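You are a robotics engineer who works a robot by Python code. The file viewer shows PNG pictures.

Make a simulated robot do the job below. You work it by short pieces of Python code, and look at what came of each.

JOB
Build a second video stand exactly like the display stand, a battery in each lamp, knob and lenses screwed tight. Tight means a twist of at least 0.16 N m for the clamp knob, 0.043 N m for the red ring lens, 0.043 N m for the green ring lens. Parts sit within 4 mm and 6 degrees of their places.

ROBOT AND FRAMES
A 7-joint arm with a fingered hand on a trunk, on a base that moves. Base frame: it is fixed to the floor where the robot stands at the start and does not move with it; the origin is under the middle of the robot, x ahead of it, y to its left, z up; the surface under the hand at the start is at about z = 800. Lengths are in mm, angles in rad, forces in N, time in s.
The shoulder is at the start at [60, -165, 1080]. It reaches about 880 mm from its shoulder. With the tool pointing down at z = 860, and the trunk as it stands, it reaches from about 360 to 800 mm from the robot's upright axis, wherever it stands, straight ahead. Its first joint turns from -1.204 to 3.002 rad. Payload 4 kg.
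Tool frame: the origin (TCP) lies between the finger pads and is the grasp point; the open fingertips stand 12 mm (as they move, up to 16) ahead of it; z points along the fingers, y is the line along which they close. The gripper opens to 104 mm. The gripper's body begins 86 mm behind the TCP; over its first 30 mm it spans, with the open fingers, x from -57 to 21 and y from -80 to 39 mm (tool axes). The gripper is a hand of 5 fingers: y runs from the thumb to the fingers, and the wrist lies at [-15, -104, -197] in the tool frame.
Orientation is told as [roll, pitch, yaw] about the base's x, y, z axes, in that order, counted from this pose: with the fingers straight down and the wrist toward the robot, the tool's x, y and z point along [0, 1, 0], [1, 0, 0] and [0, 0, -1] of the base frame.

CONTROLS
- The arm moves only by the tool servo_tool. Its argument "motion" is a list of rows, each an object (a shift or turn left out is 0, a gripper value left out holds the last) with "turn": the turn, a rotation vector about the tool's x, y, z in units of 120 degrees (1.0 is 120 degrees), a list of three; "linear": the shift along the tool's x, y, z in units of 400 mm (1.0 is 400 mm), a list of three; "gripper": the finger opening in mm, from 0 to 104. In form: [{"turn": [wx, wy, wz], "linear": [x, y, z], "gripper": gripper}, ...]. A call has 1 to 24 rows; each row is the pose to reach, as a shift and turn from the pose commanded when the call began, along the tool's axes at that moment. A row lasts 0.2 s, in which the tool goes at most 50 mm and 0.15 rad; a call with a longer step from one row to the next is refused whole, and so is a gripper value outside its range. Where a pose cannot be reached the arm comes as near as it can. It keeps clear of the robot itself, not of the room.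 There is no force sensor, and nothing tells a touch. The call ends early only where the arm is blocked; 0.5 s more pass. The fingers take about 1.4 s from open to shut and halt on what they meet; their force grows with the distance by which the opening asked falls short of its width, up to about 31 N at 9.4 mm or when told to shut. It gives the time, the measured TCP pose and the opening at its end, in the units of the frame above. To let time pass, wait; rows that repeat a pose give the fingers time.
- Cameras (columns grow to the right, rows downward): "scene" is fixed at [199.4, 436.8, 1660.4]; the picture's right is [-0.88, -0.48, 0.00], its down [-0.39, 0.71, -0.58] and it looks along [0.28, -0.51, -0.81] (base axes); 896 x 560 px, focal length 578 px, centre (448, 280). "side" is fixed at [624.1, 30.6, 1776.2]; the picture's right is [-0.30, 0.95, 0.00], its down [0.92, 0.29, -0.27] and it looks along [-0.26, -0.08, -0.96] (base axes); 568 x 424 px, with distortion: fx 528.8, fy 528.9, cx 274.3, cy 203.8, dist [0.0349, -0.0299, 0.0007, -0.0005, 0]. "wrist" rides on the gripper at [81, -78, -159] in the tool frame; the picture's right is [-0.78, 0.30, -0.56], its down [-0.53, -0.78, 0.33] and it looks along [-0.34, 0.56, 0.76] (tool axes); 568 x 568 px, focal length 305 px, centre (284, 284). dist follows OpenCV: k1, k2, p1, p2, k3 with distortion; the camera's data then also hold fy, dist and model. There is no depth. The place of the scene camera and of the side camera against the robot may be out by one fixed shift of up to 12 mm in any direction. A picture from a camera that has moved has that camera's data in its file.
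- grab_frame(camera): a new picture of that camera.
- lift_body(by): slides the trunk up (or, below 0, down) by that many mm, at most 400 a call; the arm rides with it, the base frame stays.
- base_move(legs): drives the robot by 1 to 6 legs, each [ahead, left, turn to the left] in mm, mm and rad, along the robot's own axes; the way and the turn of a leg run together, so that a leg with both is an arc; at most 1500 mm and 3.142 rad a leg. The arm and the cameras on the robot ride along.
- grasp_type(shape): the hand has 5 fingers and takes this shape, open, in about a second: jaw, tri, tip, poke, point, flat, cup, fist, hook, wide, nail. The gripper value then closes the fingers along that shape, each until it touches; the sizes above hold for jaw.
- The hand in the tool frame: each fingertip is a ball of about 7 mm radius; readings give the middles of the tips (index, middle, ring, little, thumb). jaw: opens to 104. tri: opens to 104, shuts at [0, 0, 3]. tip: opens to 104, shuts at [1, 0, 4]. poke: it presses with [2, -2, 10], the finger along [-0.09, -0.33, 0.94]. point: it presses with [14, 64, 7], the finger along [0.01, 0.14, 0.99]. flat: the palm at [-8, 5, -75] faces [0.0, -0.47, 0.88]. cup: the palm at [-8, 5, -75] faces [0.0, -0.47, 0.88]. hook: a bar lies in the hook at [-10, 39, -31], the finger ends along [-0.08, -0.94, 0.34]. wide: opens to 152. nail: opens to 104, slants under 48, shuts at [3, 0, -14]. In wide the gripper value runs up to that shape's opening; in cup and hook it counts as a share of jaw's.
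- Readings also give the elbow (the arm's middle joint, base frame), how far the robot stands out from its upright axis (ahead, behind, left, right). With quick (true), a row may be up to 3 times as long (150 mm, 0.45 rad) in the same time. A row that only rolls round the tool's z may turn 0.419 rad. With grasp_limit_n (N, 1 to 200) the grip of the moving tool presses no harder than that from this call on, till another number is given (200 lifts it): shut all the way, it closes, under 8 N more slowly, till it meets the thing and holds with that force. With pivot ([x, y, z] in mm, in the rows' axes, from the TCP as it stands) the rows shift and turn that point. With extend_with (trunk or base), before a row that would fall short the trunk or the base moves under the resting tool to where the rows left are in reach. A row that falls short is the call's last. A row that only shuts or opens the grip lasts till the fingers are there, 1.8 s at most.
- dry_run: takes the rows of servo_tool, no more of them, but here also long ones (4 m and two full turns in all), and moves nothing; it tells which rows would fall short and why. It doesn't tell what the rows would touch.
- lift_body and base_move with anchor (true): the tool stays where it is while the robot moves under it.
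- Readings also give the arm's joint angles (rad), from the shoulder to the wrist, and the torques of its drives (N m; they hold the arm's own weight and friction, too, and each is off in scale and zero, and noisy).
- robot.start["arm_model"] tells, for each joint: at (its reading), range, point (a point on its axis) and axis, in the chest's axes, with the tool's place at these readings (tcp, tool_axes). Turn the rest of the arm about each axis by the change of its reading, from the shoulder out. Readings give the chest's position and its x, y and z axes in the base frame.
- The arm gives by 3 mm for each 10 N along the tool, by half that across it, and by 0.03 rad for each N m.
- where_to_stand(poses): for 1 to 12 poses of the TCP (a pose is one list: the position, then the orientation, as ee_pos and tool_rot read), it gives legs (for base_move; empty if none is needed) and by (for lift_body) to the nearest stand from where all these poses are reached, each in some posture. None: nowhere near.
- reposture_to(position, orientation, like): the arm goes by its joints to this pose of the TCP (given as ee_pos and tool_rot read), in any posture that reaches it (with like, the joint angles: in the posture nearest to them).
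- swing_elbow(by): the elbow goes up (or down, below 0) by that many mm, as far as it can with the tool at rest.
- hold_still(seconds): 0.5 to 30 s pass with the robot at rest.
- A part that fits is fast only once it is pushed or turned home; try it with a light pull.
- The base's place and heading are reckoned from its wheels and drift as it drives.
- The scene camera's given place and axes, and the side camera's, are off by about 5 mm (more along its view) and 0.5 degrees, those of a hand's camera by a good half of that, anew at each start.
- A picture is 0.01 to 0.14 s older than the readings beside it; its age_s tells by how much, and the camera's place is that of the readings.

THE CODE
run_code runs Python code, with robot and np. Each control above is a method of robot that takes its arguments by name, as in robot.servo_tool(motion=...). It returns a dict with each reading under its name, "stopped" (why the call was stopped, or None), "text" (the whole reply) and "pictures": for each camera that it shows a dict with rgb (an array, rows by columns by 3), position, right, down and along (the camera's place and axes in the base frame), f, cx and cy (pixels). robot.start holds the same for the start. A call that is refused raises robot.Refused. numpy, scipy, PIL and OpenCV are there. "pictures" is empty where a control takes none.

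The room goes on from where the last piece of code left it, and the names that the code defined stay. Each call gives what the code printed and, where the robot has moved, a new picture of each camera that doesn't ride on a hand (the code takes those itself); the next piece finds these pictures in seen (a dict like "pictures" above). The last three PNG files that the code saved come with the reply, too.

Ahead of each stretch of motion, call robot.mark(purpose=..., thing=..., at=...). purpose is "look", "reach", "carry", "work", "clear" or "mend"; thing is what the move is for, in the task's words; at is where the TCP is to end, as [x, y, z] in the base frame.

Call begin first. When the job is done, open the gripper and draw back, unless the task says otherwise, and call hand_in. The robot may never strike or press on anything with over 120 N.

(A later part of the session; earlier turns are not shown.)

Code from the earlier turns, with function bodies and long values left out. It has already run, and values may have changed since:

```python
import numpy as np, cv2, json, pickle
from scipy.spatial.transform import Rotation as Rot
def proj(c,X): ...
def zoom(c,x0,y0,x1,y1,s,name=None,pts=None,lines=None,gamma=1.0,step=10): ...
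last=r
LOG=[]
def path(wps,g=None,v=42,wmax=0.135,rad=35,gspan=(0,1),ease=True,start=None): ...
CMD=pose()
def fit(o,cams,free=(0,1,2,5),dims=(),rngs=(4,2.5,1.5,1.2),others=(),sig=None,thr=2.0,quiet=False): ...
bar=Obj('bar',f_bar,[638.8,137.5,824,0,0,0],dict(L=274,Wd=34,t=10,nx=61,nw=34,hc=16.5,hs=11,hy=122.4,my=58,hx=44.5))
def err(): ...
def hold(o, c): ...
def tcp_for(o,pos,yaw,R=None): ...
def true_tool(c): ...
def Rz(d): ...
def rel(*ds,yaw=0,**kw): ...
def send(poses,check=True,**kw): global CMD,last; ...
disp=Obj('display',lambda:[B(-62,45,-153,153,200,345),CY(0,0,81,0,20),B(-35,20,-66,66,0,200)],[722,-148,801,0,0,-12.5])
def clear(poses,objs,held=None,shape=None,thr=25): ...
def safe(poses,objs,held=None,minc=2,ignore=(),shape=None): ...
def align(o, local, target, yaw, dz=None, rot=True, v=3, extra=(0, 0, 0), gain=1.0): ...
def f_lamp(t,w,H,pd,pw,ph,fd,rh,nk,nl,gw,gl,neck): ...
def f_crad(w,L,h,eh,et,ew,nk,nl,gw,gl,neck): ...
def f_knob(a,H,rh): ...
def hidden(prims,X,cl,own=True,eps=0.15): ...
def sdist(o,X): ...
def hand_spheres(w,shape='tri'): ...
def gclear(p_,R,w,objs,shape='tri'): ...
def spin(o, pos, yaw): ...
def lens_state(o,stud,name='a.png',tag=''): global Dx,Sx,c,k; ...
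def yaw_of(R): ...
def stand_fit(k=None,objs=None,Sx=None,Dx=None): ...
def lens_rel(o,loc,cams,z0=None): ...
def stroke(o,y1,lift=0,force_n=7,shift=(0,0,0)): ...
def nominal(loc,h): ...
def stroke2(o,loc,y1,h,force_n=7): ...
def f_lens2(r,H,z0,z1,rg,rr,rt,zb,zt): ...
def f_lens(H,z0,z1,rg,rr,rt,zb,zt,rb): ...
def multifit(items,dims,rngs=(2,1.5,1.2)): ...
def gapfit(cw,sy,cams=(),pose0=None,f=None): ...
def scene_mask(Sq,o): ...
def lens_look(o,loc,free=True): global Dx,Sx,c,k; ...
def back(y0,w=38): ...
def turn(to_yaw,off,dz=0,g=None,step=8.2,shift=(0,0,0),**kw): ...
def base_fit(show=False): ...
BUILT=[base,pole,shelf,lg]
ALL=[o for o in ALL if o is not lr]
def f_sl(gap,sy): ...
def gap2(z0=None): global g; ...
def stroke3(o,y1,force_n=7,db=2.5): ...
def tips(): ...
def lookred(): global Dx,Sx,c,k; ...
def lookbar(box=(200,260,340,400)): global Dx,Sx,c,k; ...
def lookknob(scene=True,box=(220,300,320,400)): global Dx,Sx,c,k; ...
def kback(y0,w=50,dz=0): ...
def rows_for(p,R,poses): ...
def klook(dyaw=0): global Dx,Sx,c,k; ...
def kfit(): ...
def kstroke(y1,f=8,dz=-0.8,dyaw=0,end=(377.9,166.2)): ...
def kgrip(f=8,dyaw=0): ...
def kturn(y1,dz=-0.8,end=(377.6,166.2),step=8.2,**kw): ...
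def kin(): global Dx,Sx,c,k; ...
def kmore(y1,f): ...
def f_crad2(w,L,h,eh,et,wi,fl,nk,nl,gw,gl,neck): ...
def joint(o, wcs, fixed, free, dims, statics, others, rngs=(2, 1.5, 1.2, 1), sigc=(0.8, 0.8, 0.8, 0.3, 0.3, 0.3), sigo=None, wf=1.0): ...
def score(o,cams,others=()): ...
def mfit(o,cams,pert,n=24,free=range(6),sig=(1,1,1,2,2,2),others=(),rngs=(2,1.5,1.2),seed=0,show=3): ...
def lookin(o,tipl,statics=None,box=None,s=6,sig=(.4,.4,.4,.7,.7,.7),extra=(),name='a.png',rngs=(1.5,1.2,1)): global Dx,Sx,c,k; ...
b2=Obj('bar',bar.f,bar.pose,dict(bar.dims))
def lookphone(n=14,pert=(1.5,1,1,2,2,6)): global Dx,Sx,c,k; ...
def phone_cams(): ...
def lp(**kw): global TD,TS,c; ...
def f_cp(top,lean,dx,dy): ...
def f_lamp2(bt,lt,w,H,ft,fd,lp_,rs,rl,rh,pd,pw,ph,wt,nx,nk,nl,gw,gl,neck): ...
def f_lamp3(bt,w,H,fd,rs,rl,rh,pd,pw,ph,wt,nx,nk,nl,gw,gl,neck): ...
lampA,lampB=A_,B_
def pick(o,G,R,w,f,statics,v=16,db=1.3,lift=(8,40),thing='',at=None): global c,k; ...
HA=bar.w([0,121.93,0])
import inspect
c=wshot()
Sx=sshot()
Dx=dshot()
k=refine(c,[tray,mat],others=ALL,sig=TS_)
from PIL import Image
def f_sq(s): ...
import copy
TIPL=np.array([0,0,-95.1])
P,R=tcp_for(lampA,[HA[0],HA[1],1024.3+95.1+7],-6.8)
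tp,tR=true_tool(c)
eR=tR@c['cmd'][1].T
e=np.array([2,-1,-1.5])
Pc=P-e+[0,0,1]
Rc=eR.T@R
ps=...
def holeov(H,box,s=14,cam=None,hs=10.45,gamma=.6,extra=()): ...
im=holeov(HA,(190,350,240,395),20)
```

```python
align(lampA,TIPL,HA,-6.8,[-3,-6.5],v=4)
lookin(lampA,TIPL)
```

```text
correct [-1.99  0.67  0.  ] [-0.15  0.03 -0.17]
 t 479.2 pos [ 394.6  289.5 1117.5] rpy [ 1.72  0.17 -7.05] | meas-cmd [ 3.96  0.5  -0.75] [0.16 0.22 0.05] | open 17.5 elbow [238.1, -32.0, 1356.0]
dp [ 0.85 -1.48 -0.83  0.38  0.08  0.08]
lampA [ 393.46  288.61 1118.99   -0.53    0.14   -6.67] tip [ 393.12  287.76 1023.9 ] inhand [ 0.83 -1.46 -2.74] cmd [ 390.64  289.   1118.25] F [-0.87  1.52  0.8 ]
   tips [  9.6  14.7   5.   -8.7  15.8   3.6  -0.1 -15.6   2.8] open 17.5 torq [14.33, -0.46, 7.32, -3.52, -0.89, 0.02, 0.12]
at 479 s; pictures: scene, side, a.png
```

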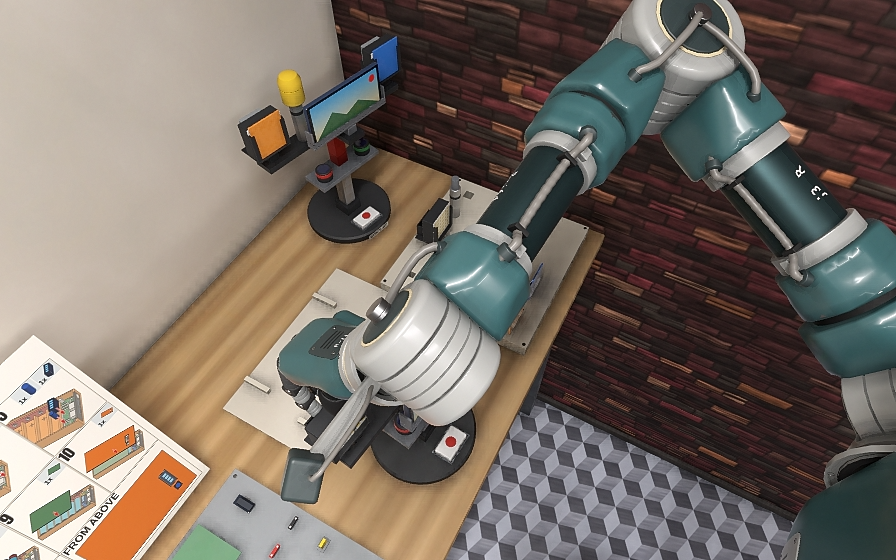

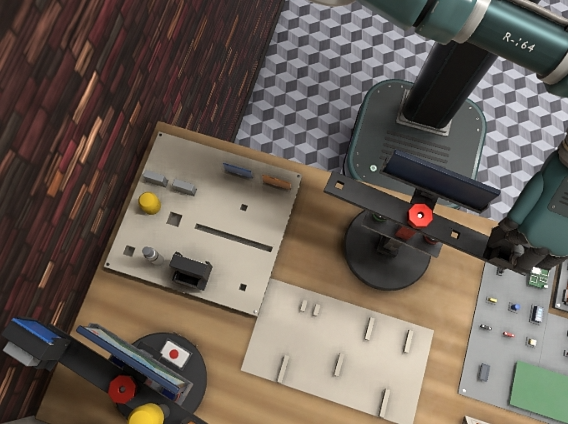

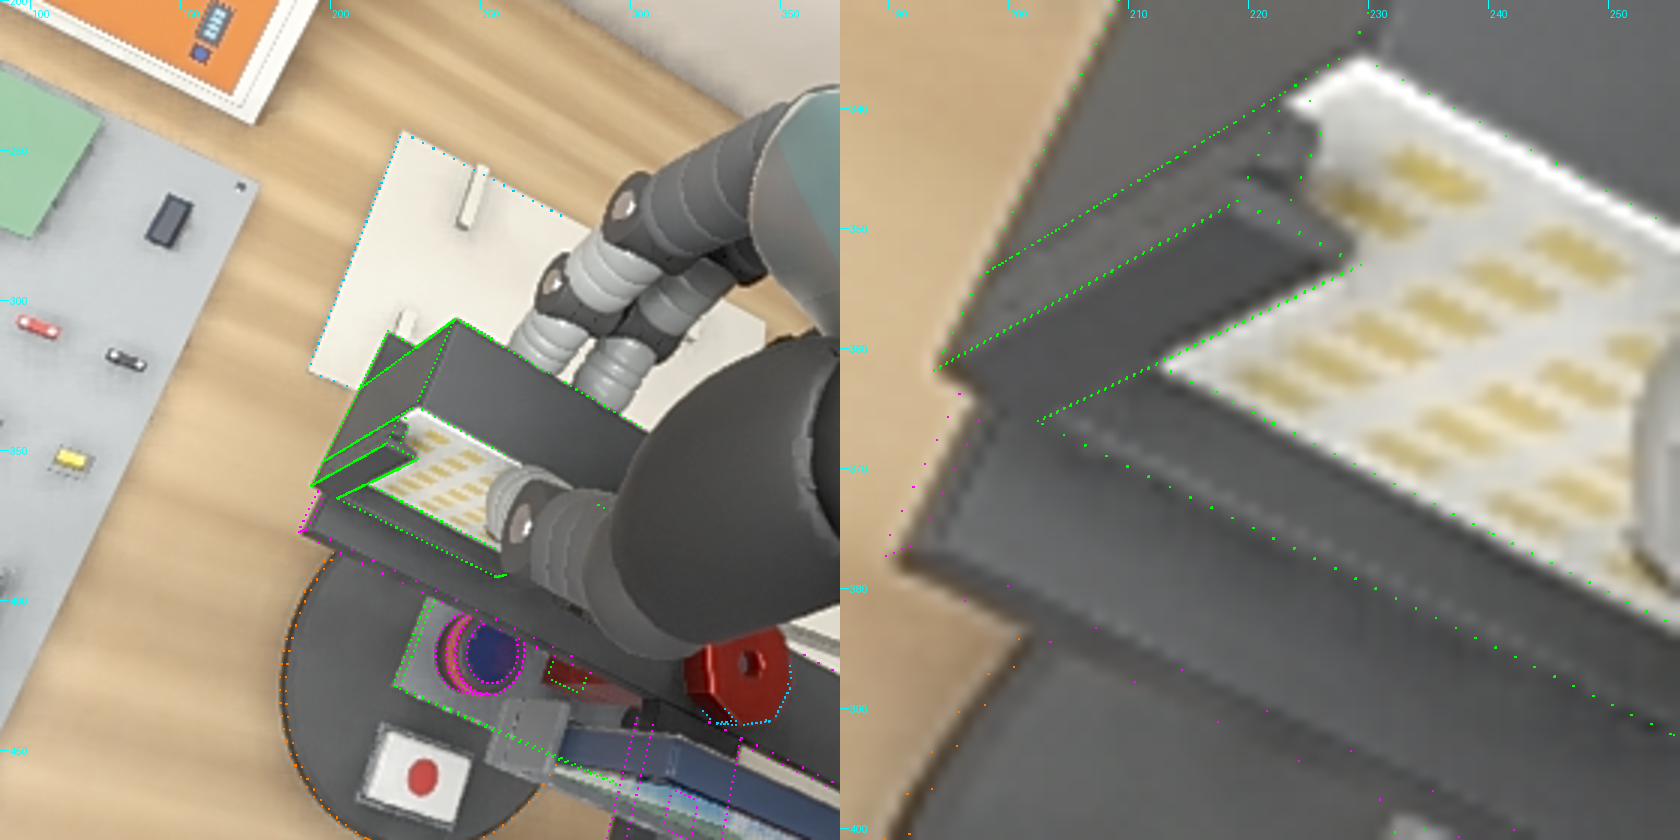

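```python
robot.mark(purpose='carry',thing='lamp',at=[393.0,288.7,1098.5])
rel((-.4,.6,-1.5),(-.5,.6,-6),v=3)
lookin(lampA,TIPL)
```

```text
t 480.9 pos [ 392.   287.5 1110. ] rpy [ 1.72  0.11 -7.05] | meas-cmd [ 1.86 -2.1  -2.25] [0.15 0.17 0.05] | open 17.2 elbow [237.5, -30.2, 1353.7]
dp [ 1.79 -1.51 -0.23  0.45  0.17  0.03]
lampA [ 391.51  287.85 1114.25   -0.11   -0.66   -6.93] tip [ 392.58  287.53 1019.16] inhand [ 1.19 -2.07 -3.84] cmd [ 390.14  289.6  1112.25] F [0.99 0.41 0.57]
   tips [  8.7  14.9   4.2  -7.4  16.    4.3  -0.1 -15.6   2.8] open 17.2 torq [14.27, -1.46, 7.68, -2.87, -0.72, -0.13, 0.22]
at 481 s; pictures: scene, side, a.png
```

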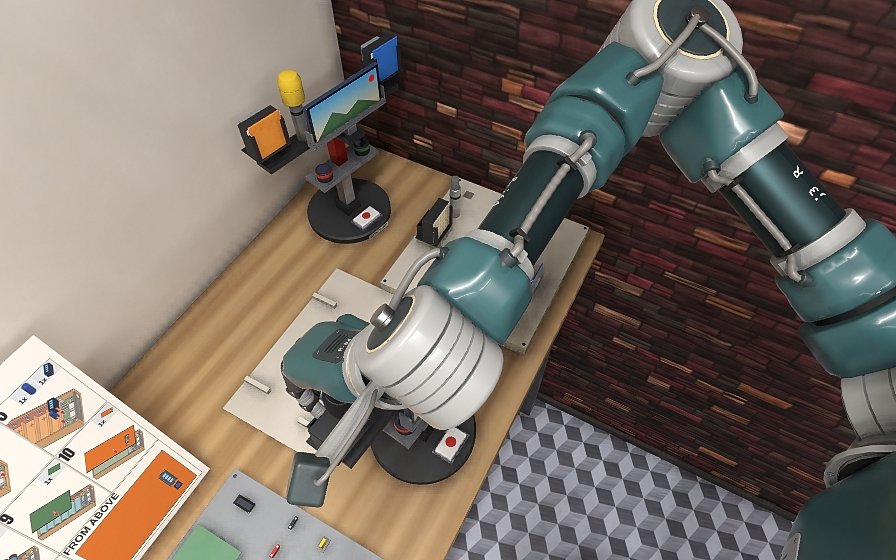

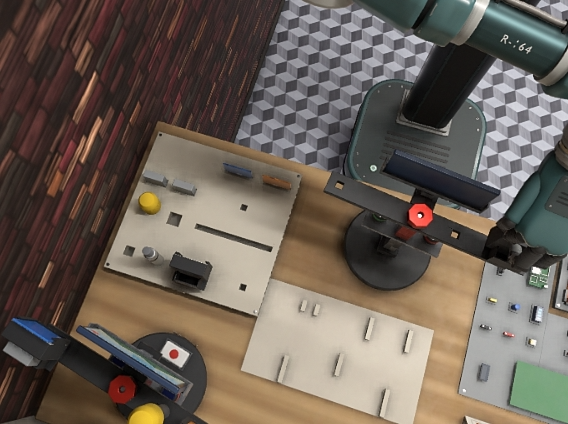

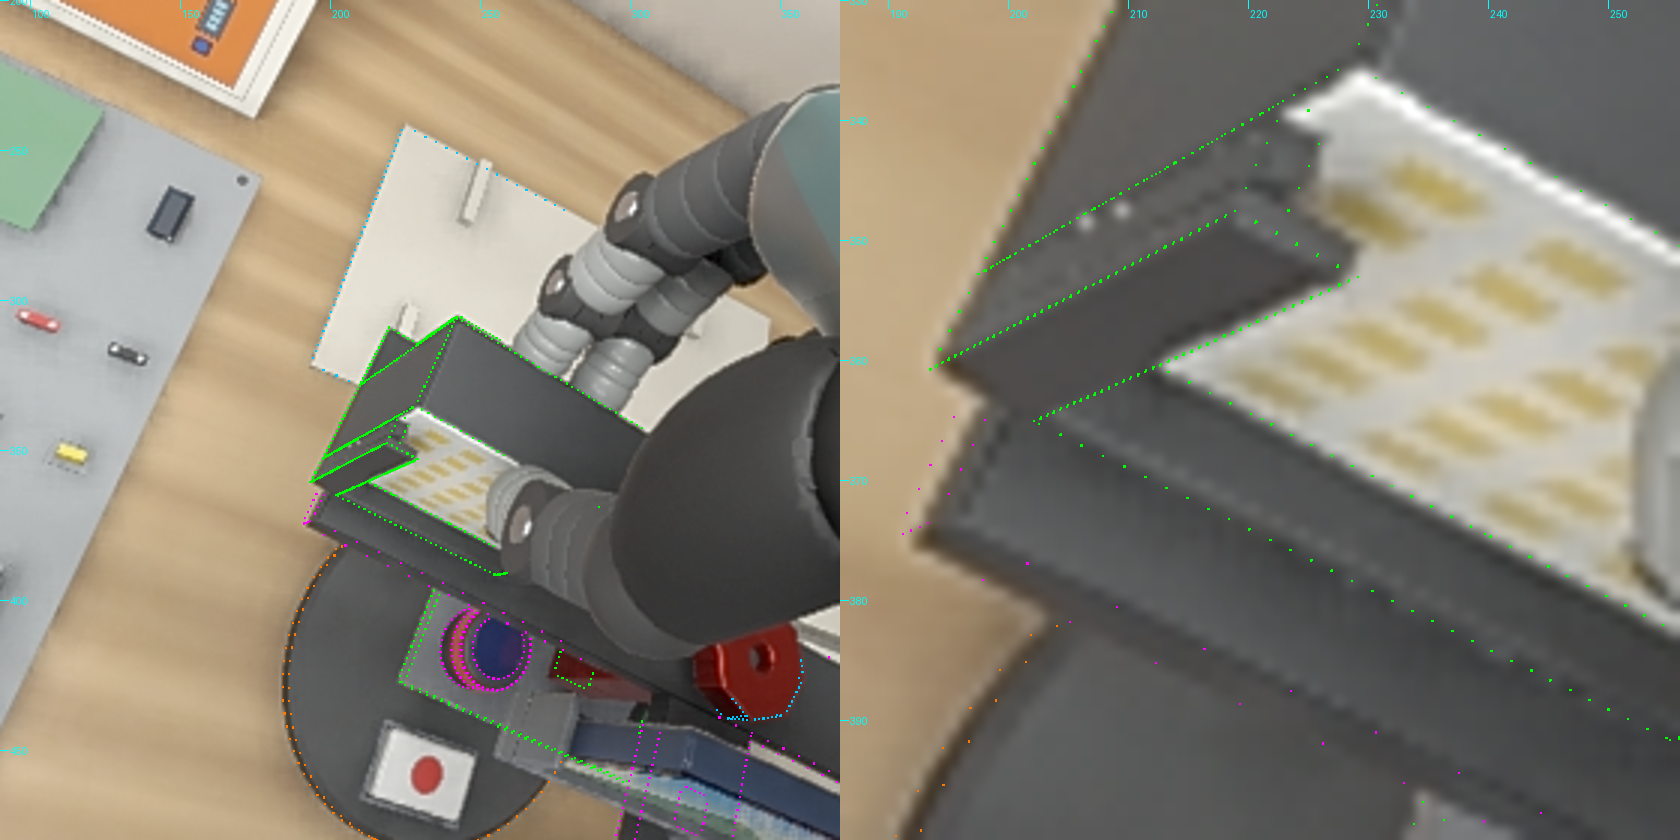

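```python
robot.mark(purpose='work',thing='lamp',at=[393.0,288.0,1098.5])
rel((.6,.2,-5),(.8,.3,-12.5),v=3.5)
lookin(lampA,TIPL)
```

```text
t 482.2 pos [ 390.9  288.8 1101.6] rpy [ 1.89 -0.06 -6.99] | meas-cmd [-0.04 -1.1   1.85] [ 0.3  -0.02  0.11] | open 17.7 elbow [239.0, -28.8, 1349.7]
dp [ 1.67 -1.55 -1.11  0.43  0.07 -0.  ]
lampA [ 391.88  288.46 1103.84   -0.44   -0.71   -6.75] tip [ 392.97  287.59 1008.75] inhand [ 0.97 -1.68 -3.61] cmd [ 390.94  289.9  1099.75] F [ 0.54 -0.18  5.83]
   tips [  8.7  14.9   4.2  -7.4  16.    4.3  -0.1 -15.6   2.8] open 17.7 torq [12.05, -2.02, 5.91, -2.45, -0.02, 0.08, 0.08]
at 482 s; pictures: scene, side, a.png
```

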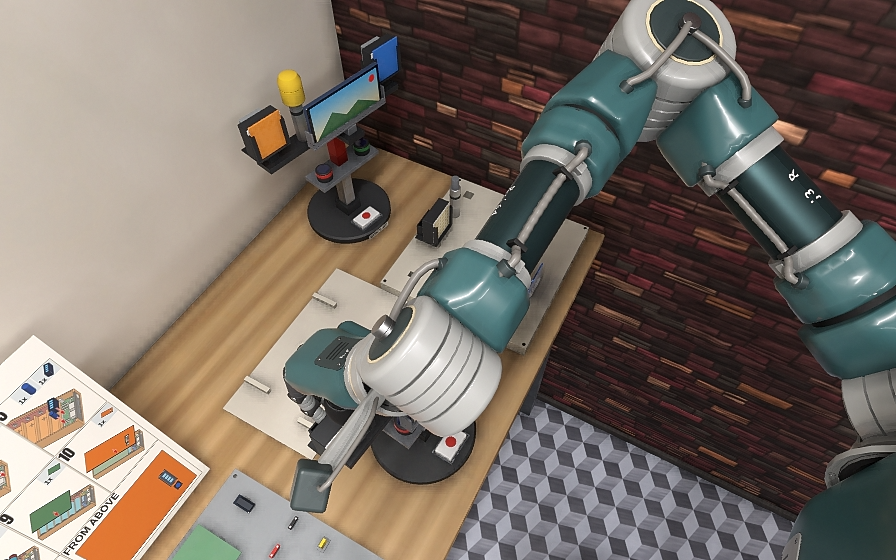

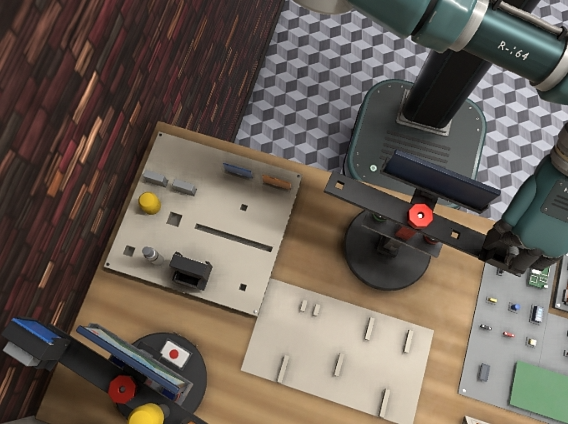

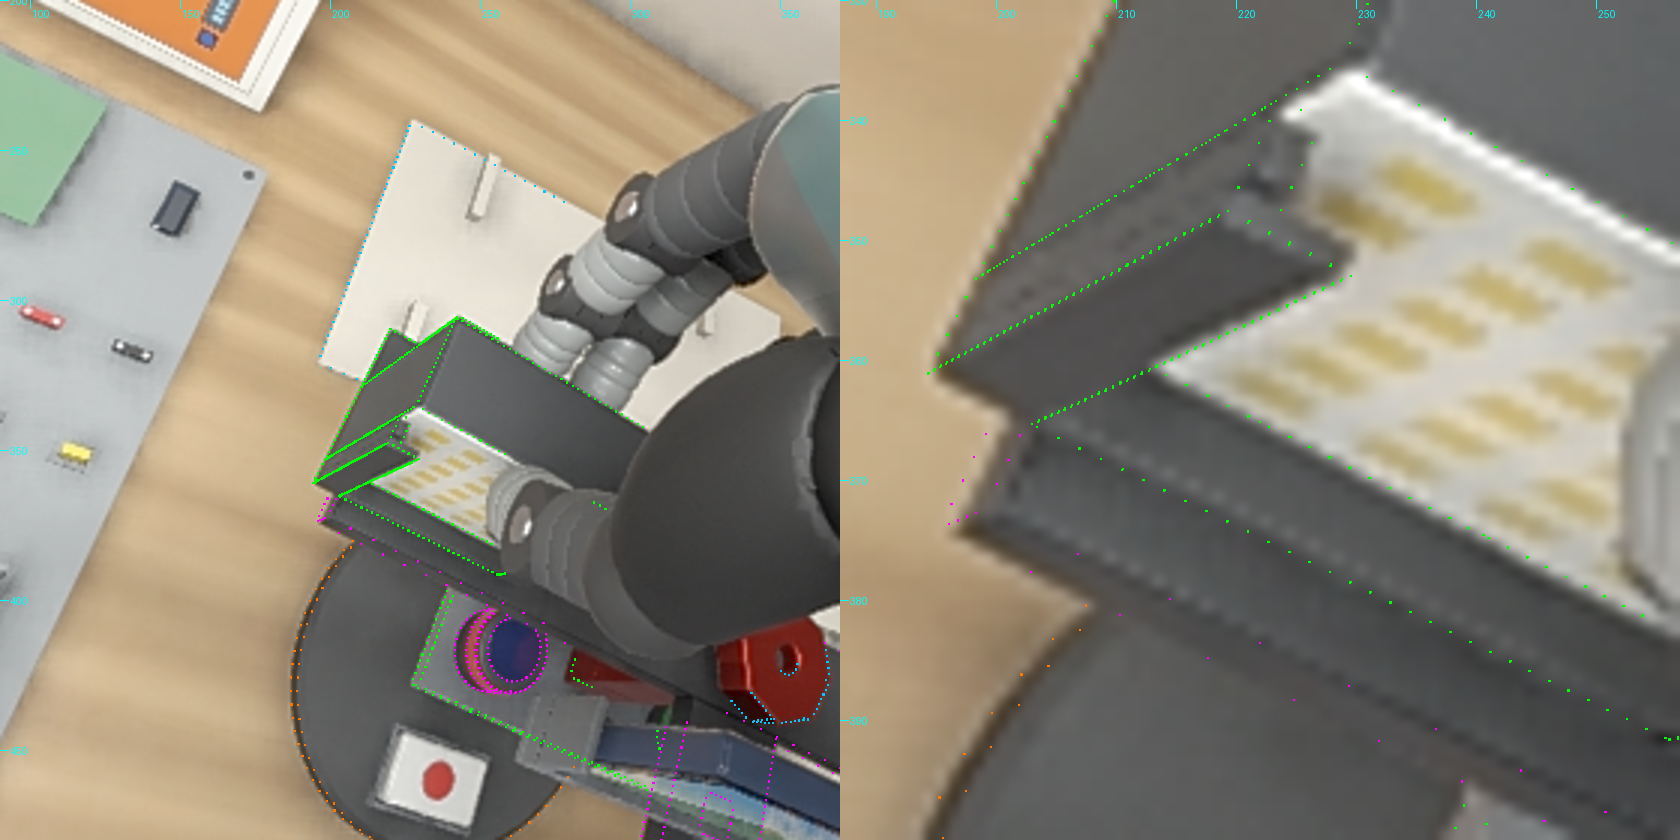

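```python
rel((.4,0,-4),v=3)
lookin(lampA,TIPL)
b2=copy.deepcopy(bar); fit(b2,[Sx,Dx],free=range(6),rngs=(1.5,1.2,1),sig=[1,1,1,1,1,1],others=BUILT+[lampA])
```

```text
t 482.8 pos [ 393.   290.1 1101.7] rpy [ 1.89 -0.17 -6.99] | meas-cmd [1.66 0.2  5.95] [ 0.29 -0.14  0.11] | open 17.8 elbow [241.0, -29.1, 1350.3]
dp [ 0.91 -2.64 -2.01  0.47  0.06 -0.01]
lampA [ 392.02  288.17 1103.54   -0.39   -0.67   -6.84] tip [ 393.04  287.4  1008.45] inhand [ 1.04 -1.92 -4.31] cmd [ 391.34  289.9  1095.75] F [0.71 1.93 9.69]
   tips [  8.7  14.9   4.2  -7.5  15.4   3.7  -0.1 -15.6   2.8] open 17.8 torq [10.22, -1.31, 4.06, -1.83, 0.23, -0.08, 0.08]
Traceback (most recent call last):
  File "code193", line 3, in <module>
    b2=copy.deepcopy(bar); fit(b2,[Sx,Dx],free=range(6),rngs=(1.5,1.2,1),sig=[1,1,1,1,1,1],others=BUILT+[lampA])
                           ~~~^^^^^^^^^^^^^^^^^^^^^^^^^^^^^^^^^^^^^^^^^^^^^^^^^^^^^^^^^^^^^^^^^^^^^^^^^^^^^^^^^^
ValueError: need at least one array to concatenate
at 483 s; pictures: scene, side, a.png
```

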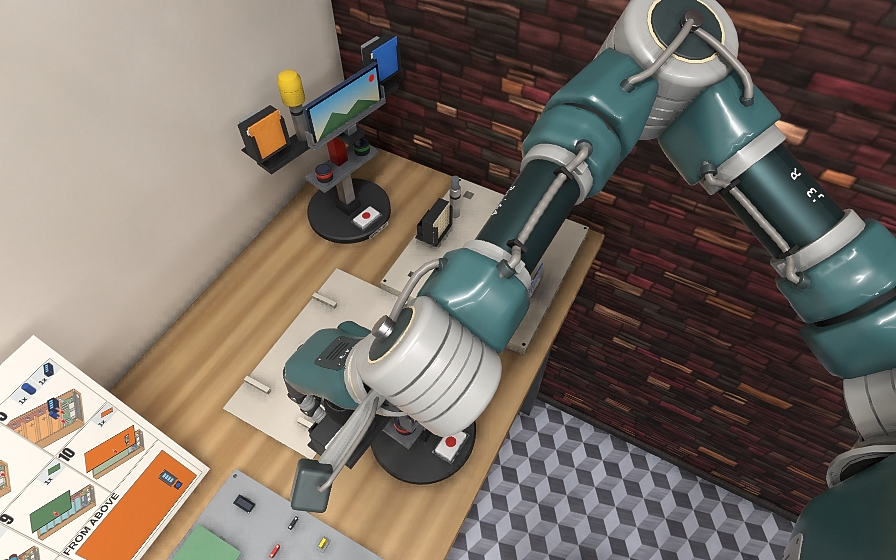

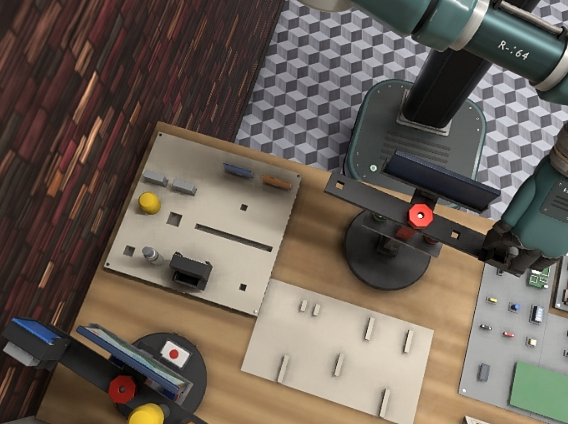

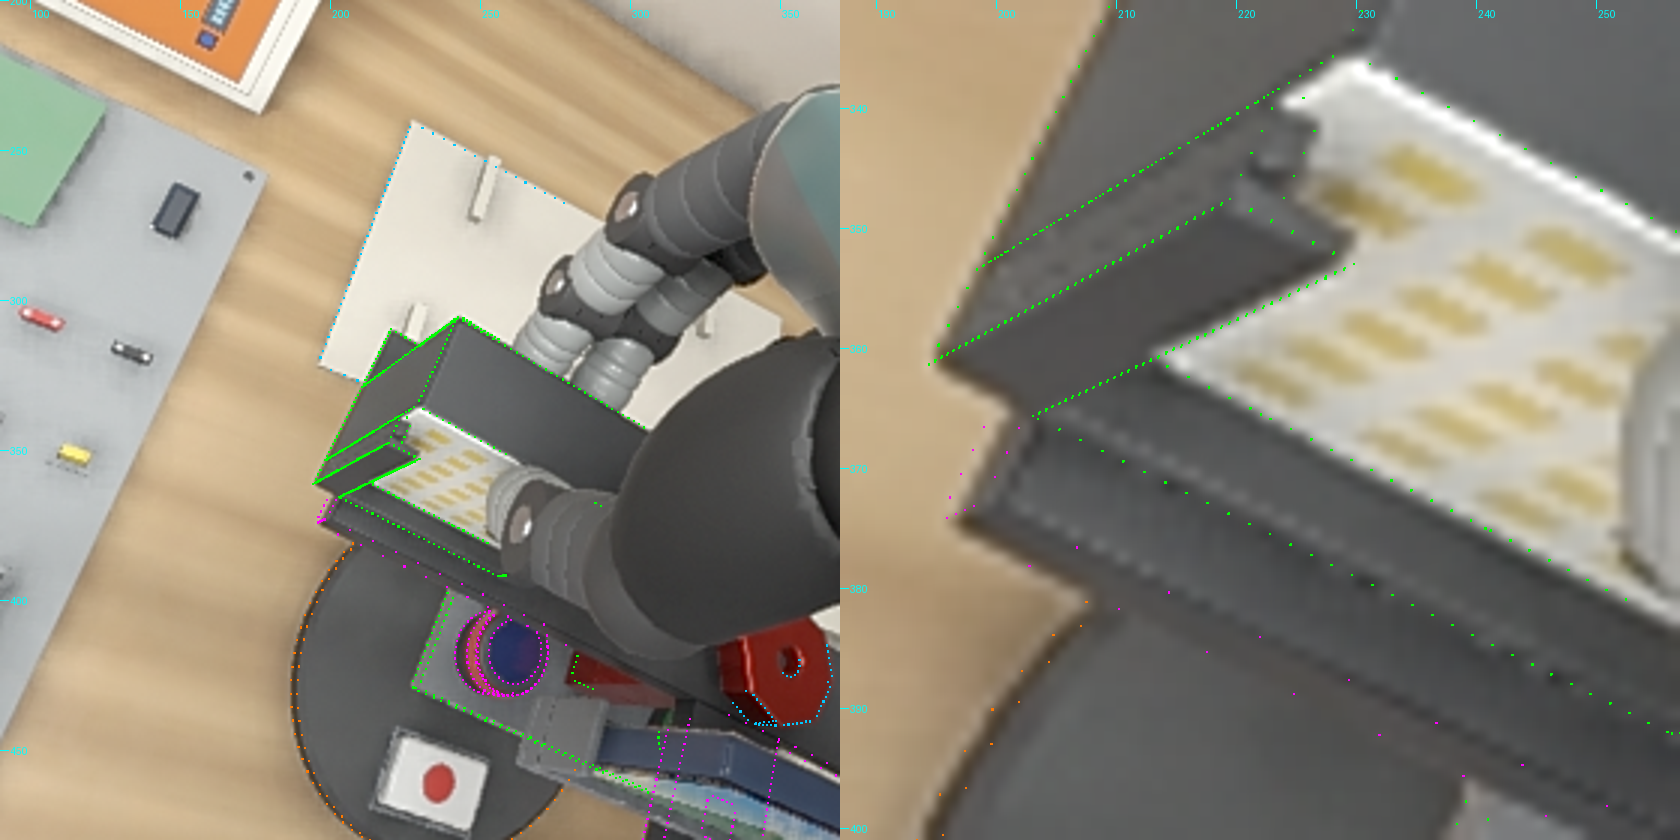

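```python
D0=Dx
rel((.2,-.3,-3.2),v=3)
lookin(lampA,TIPL)
def dif(a,b,box,s=5):
    x0,y0,x1,y1=box
    A=a['rgb'][y0:y1,x0:x1].astype(float).mean(2); B_=b['rgb'][y0:y1,x0:x1].astype(float).mean(2)
    import cv2
    (dx,dy),r=cv2.phaseCorrelate(A,B_,cv2.createHanningWindow(A.shape[::-1],cv2.CV_64F)); return round(dx,2),round(dy,2),round(r,2)
print('bar -y end',dif(D0,Dx,(318,165,360,205)),'knob',dif(D0,Dx,(400,196,440,236)))
```

```text
t 483.5 pos [ 393.6  289.4 1100.4] rpy [ 2.01 -0.17 -6.99] | meas-cmd [ 2.06 -0.2   7.85] [ 0.4  -0.15  0.11] | open 18.3 elbow [241.9, -30.5, 1344.6]
dp [ 0.9  -2.46 -1.    0.57 -0.    0.06]
lampA [ 392.59  287.94 1102.89   -0.31   -0.64   -6.78] tip [ 393.59  287.31 1007.8 ] inhand [ 0.83 -1.79 -4.05] cmd [ 391.54  289.6  1092.55] F [-1.83  0.67 14.  ]
   tips [  8.7  14.9   4.2  -8.2  14.9   3.3   0.3 -17.1   2.7] open 18.3 torq [8.92, -2.1, 2.49, -2.24, 0.25, -0.17, 0.01]
bar -y end (0.56, 0.05, 0.99) knob (-0.04, 0.09, 1.0)
at 483 s; pictures: scene, side, a.png
```

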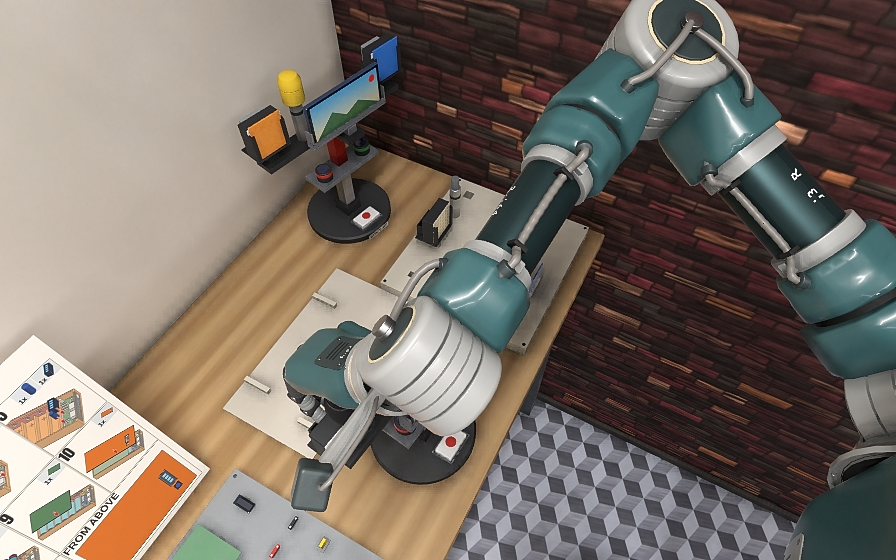

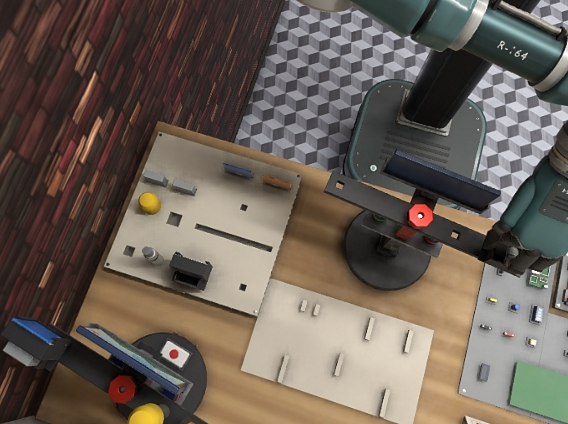

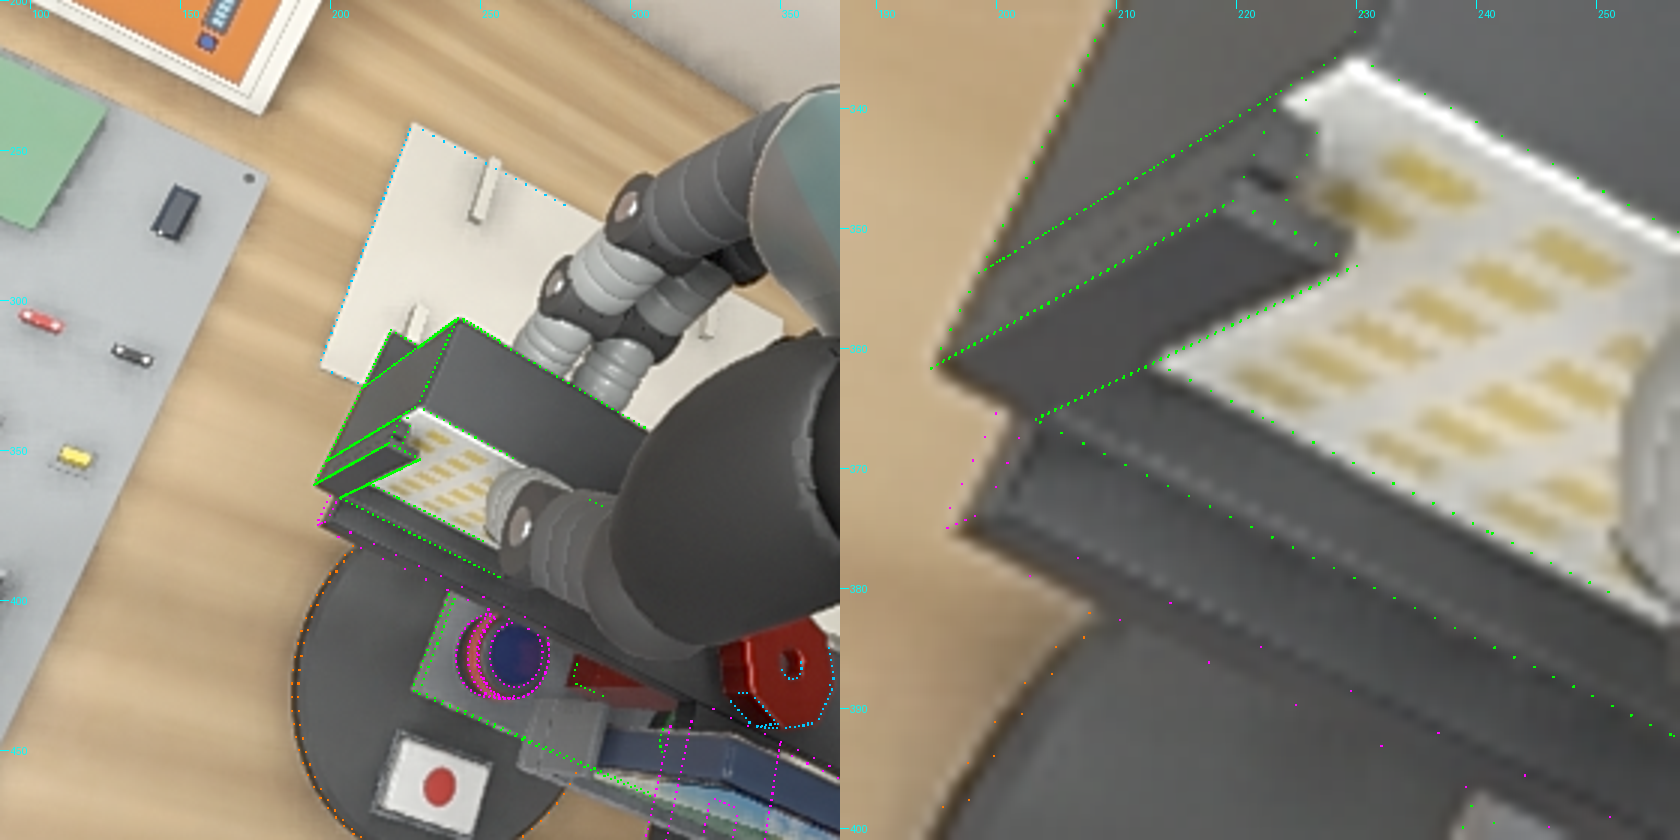

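```python
rel((0,0,7),(0,0,11.5),v=4)
lookin(lampA,TIPL); print('knob',dif(D0,Dx,(400,196,440,236)))
```

```text
t 484.4 pos [ 393.5  288.2 1102.5] rpy [ 1.55  0.34 -6.93] | meas-cmd [ 1.96 -1.4  -1.55] [0.01 0.42 0.16] | open 17.2 elbow [240.2, -31.9, 1350.0]
dp [ 0.79 -2.53 -2.09  0.38  0.01  0.09]
lampA [ 392.26  287.99 1104.04   -0.52   -0.57   -6.79] tip [ 393.09  287.02 1008.95] inhand [ 1.13 -2.43 -3.73] cmd [ 391.54  289.6  1104.05] F [ 1.21  0.04 -3.71]
   tips [  8.7  14.9   4.2  -7.8  14.9   4.4   0.3 -17.1   2.7] open 17.2 torq [16.41, -1.52, 8.98, -3.36, -1.03, -0.03, 0.26]
knob (-0.12, -0.03, 0.95)
at 484 s; pictures: scene, side, a.png
```

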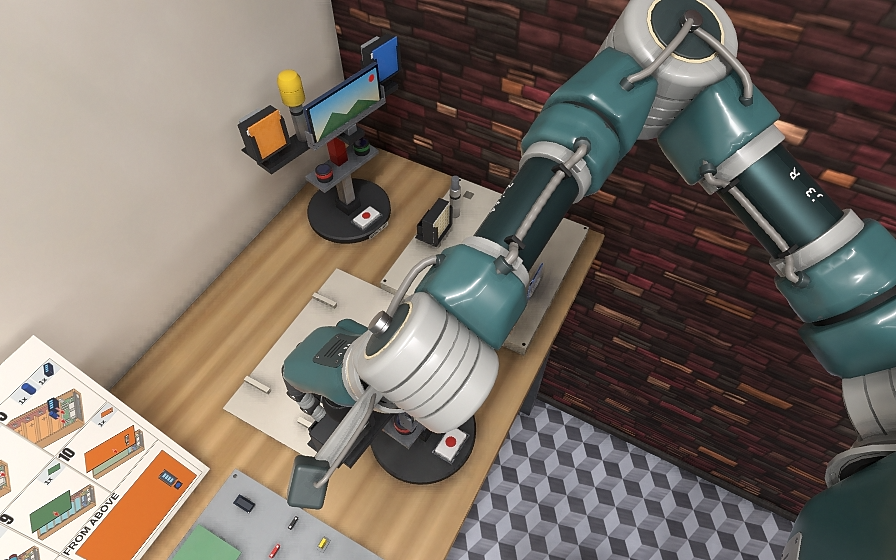

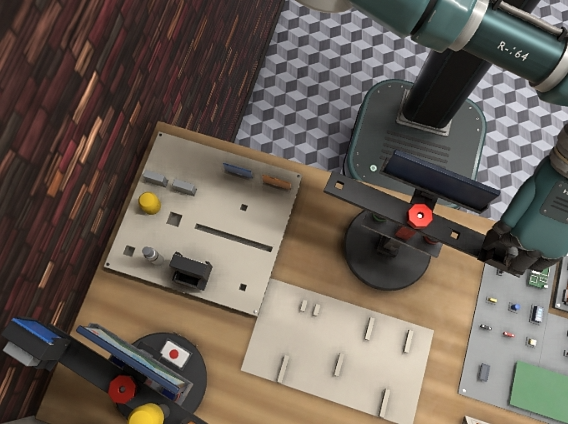

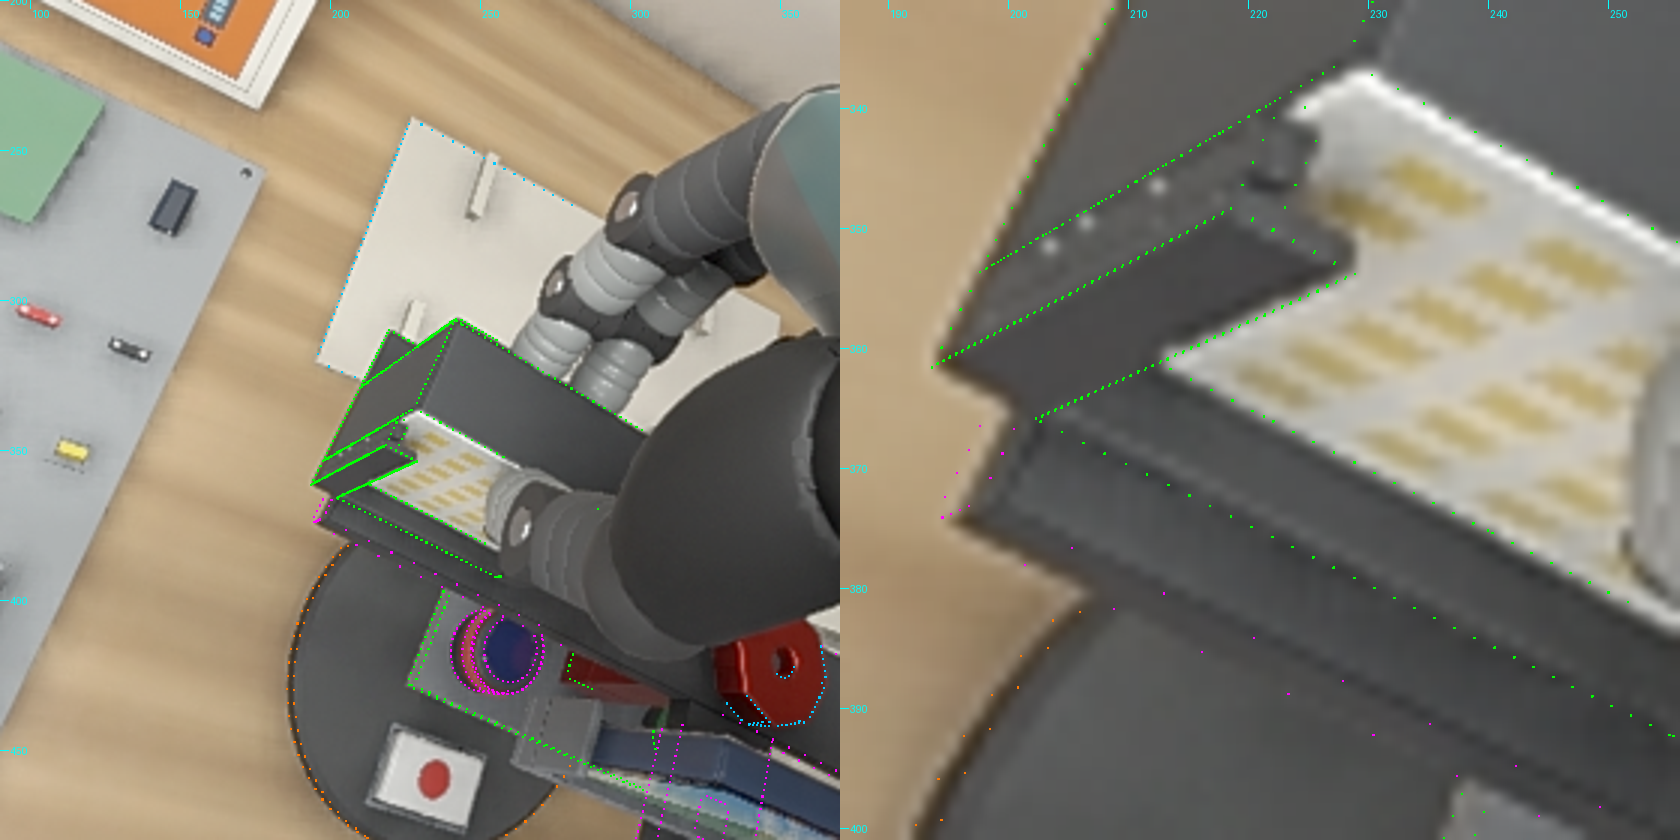

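```python
rel((0,0,3.2),v=3)
lookin(lampA,TIPL); print('knob',dif(D0,Dx,(400,196,440,236)))
```

```text
t 486.0 pos [ 393.4  289.2 1106.9] rpy [ 1.72  0.06 -6.99] | meas-cmd [ 1.86 -0.4  -0.35] [0.14 0.11 0.11] | open 16.8 elbow [239.6, -31.6, 1353.8]
dp [ 1.37 -2.37 -1.6   0.38  0.16  0.01]
lampA [ 392.59  288.26 1108.89   -0.44   -0.15   -6.47] tip [ 392.76  287.51 1013.79] inhand [ 1.1  -2.27 -3.26] cmd [ 391.54  289.6  1107.25] F [ 1.36  1.72 -0.32]
   tips [  9.2  15.3   3.5  -8.7  14.9   3.3   0.3 -17.1   2.7] open 16.8 torq [14.52, -0.7, 7.74, -2.82, -0.79, -0.09, 0.16]
knob (0.02, 0.0, 1.02)
at 486 s; pictures: scene, side, a.png
```

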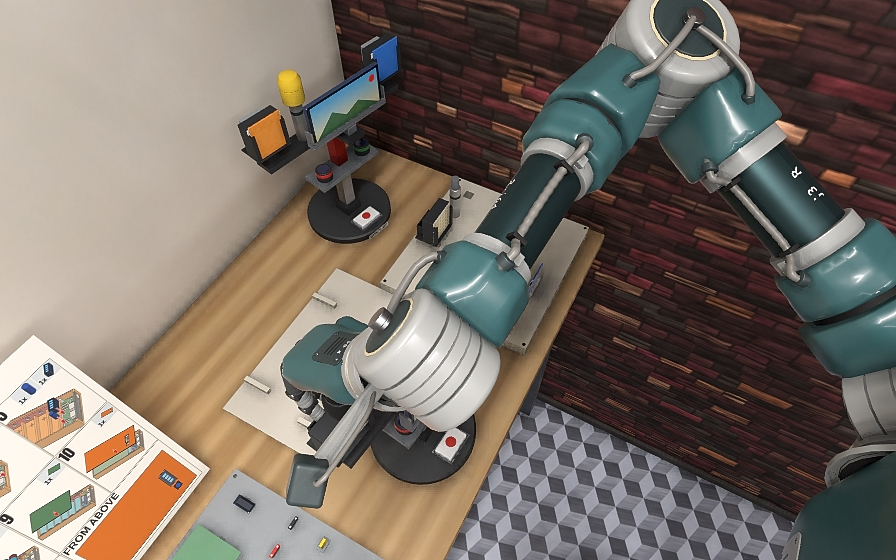

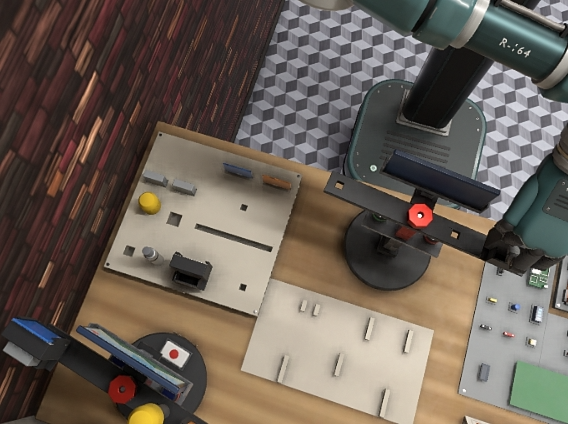

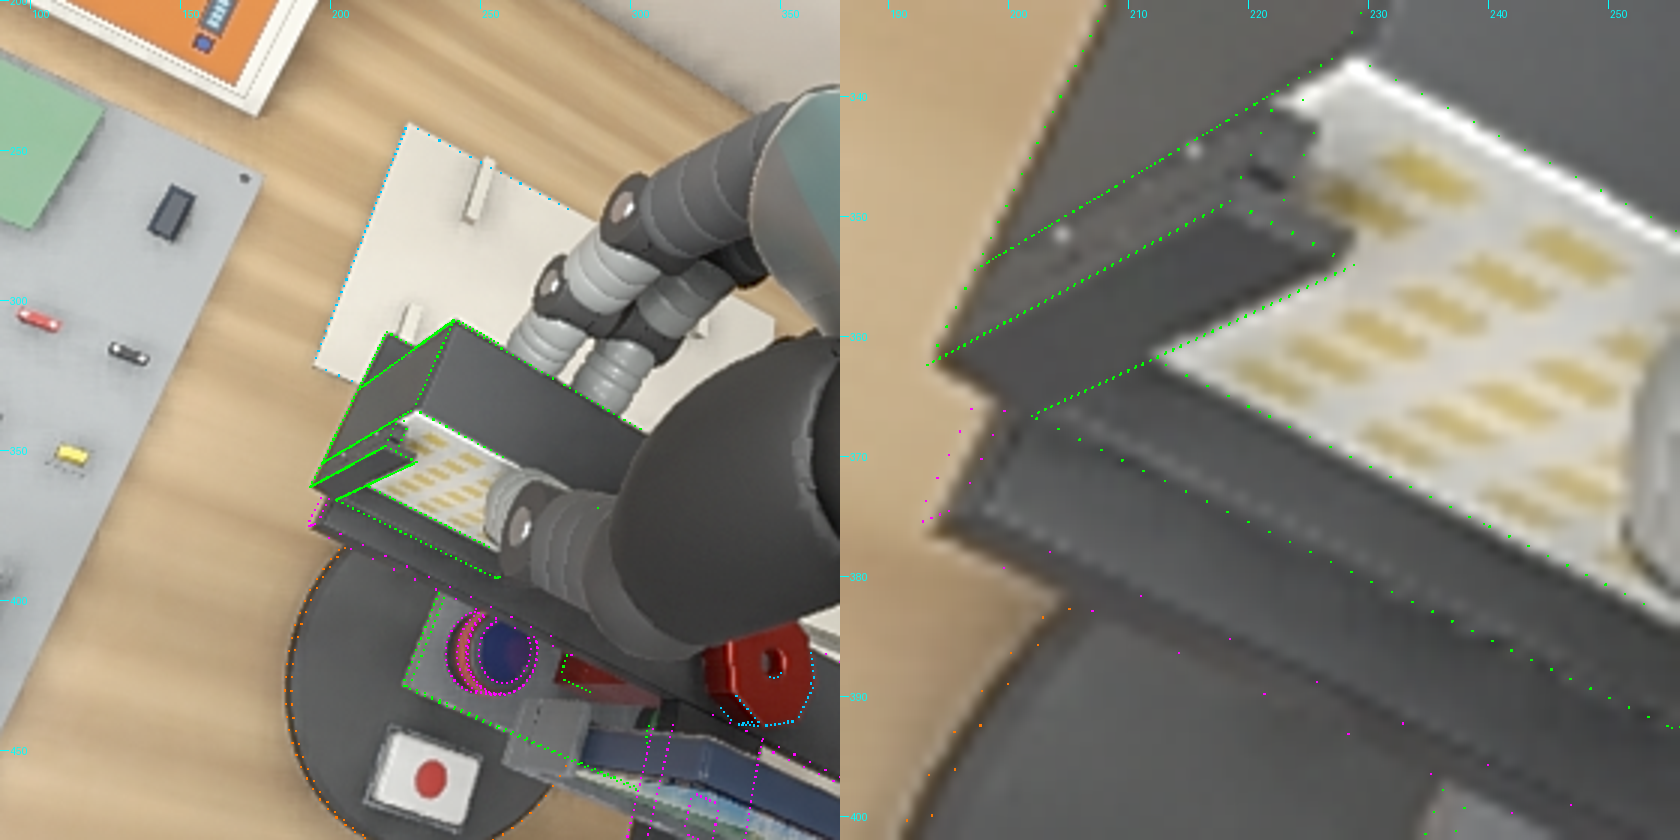

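```python
robot.mark(purpose='work',thing='lamp',at=[392.0,289.0,1118.0])
rel((0,0,6),(0,0,12.5),v=5)
lookin(lampA,TIPL)
a=holeov(HA,(190,350,240,395),20); a.save('b.png')
```

```text
t 487.8 pos [ 392.7  289.4 1119.8] rpy [ 1.72  0.17 -6.99] | meas-cmd [ 1.16 -0.2   0.05] [0.16 0.22 0.1 ] | open 16.8 elbow [237.6, -30.4, 1357.4]
dp [ 2.42 -2.78 -1.3   0.41  0.12  0.07]
lampA [ 393.45  287.95 1120.92   -0.17    0.2    -6.33] tip [ 393.09  287.7  1025.82] inhand [ 1.01 -2.07 -2.89] cmd [ 391.54  289.6  1119.75] F [ 0.24  0.54 -0.76]
   tips [  9.2  15.3   3.5  -8.7  14.9   3.3   0.3 -17.1   2.7] open 16.8 torq [15.21, -1.4, 7.83, -3.45, -0.79, -0.18, 0.21]
at 488 s; pictures: scene, side, a.png, b.png
```

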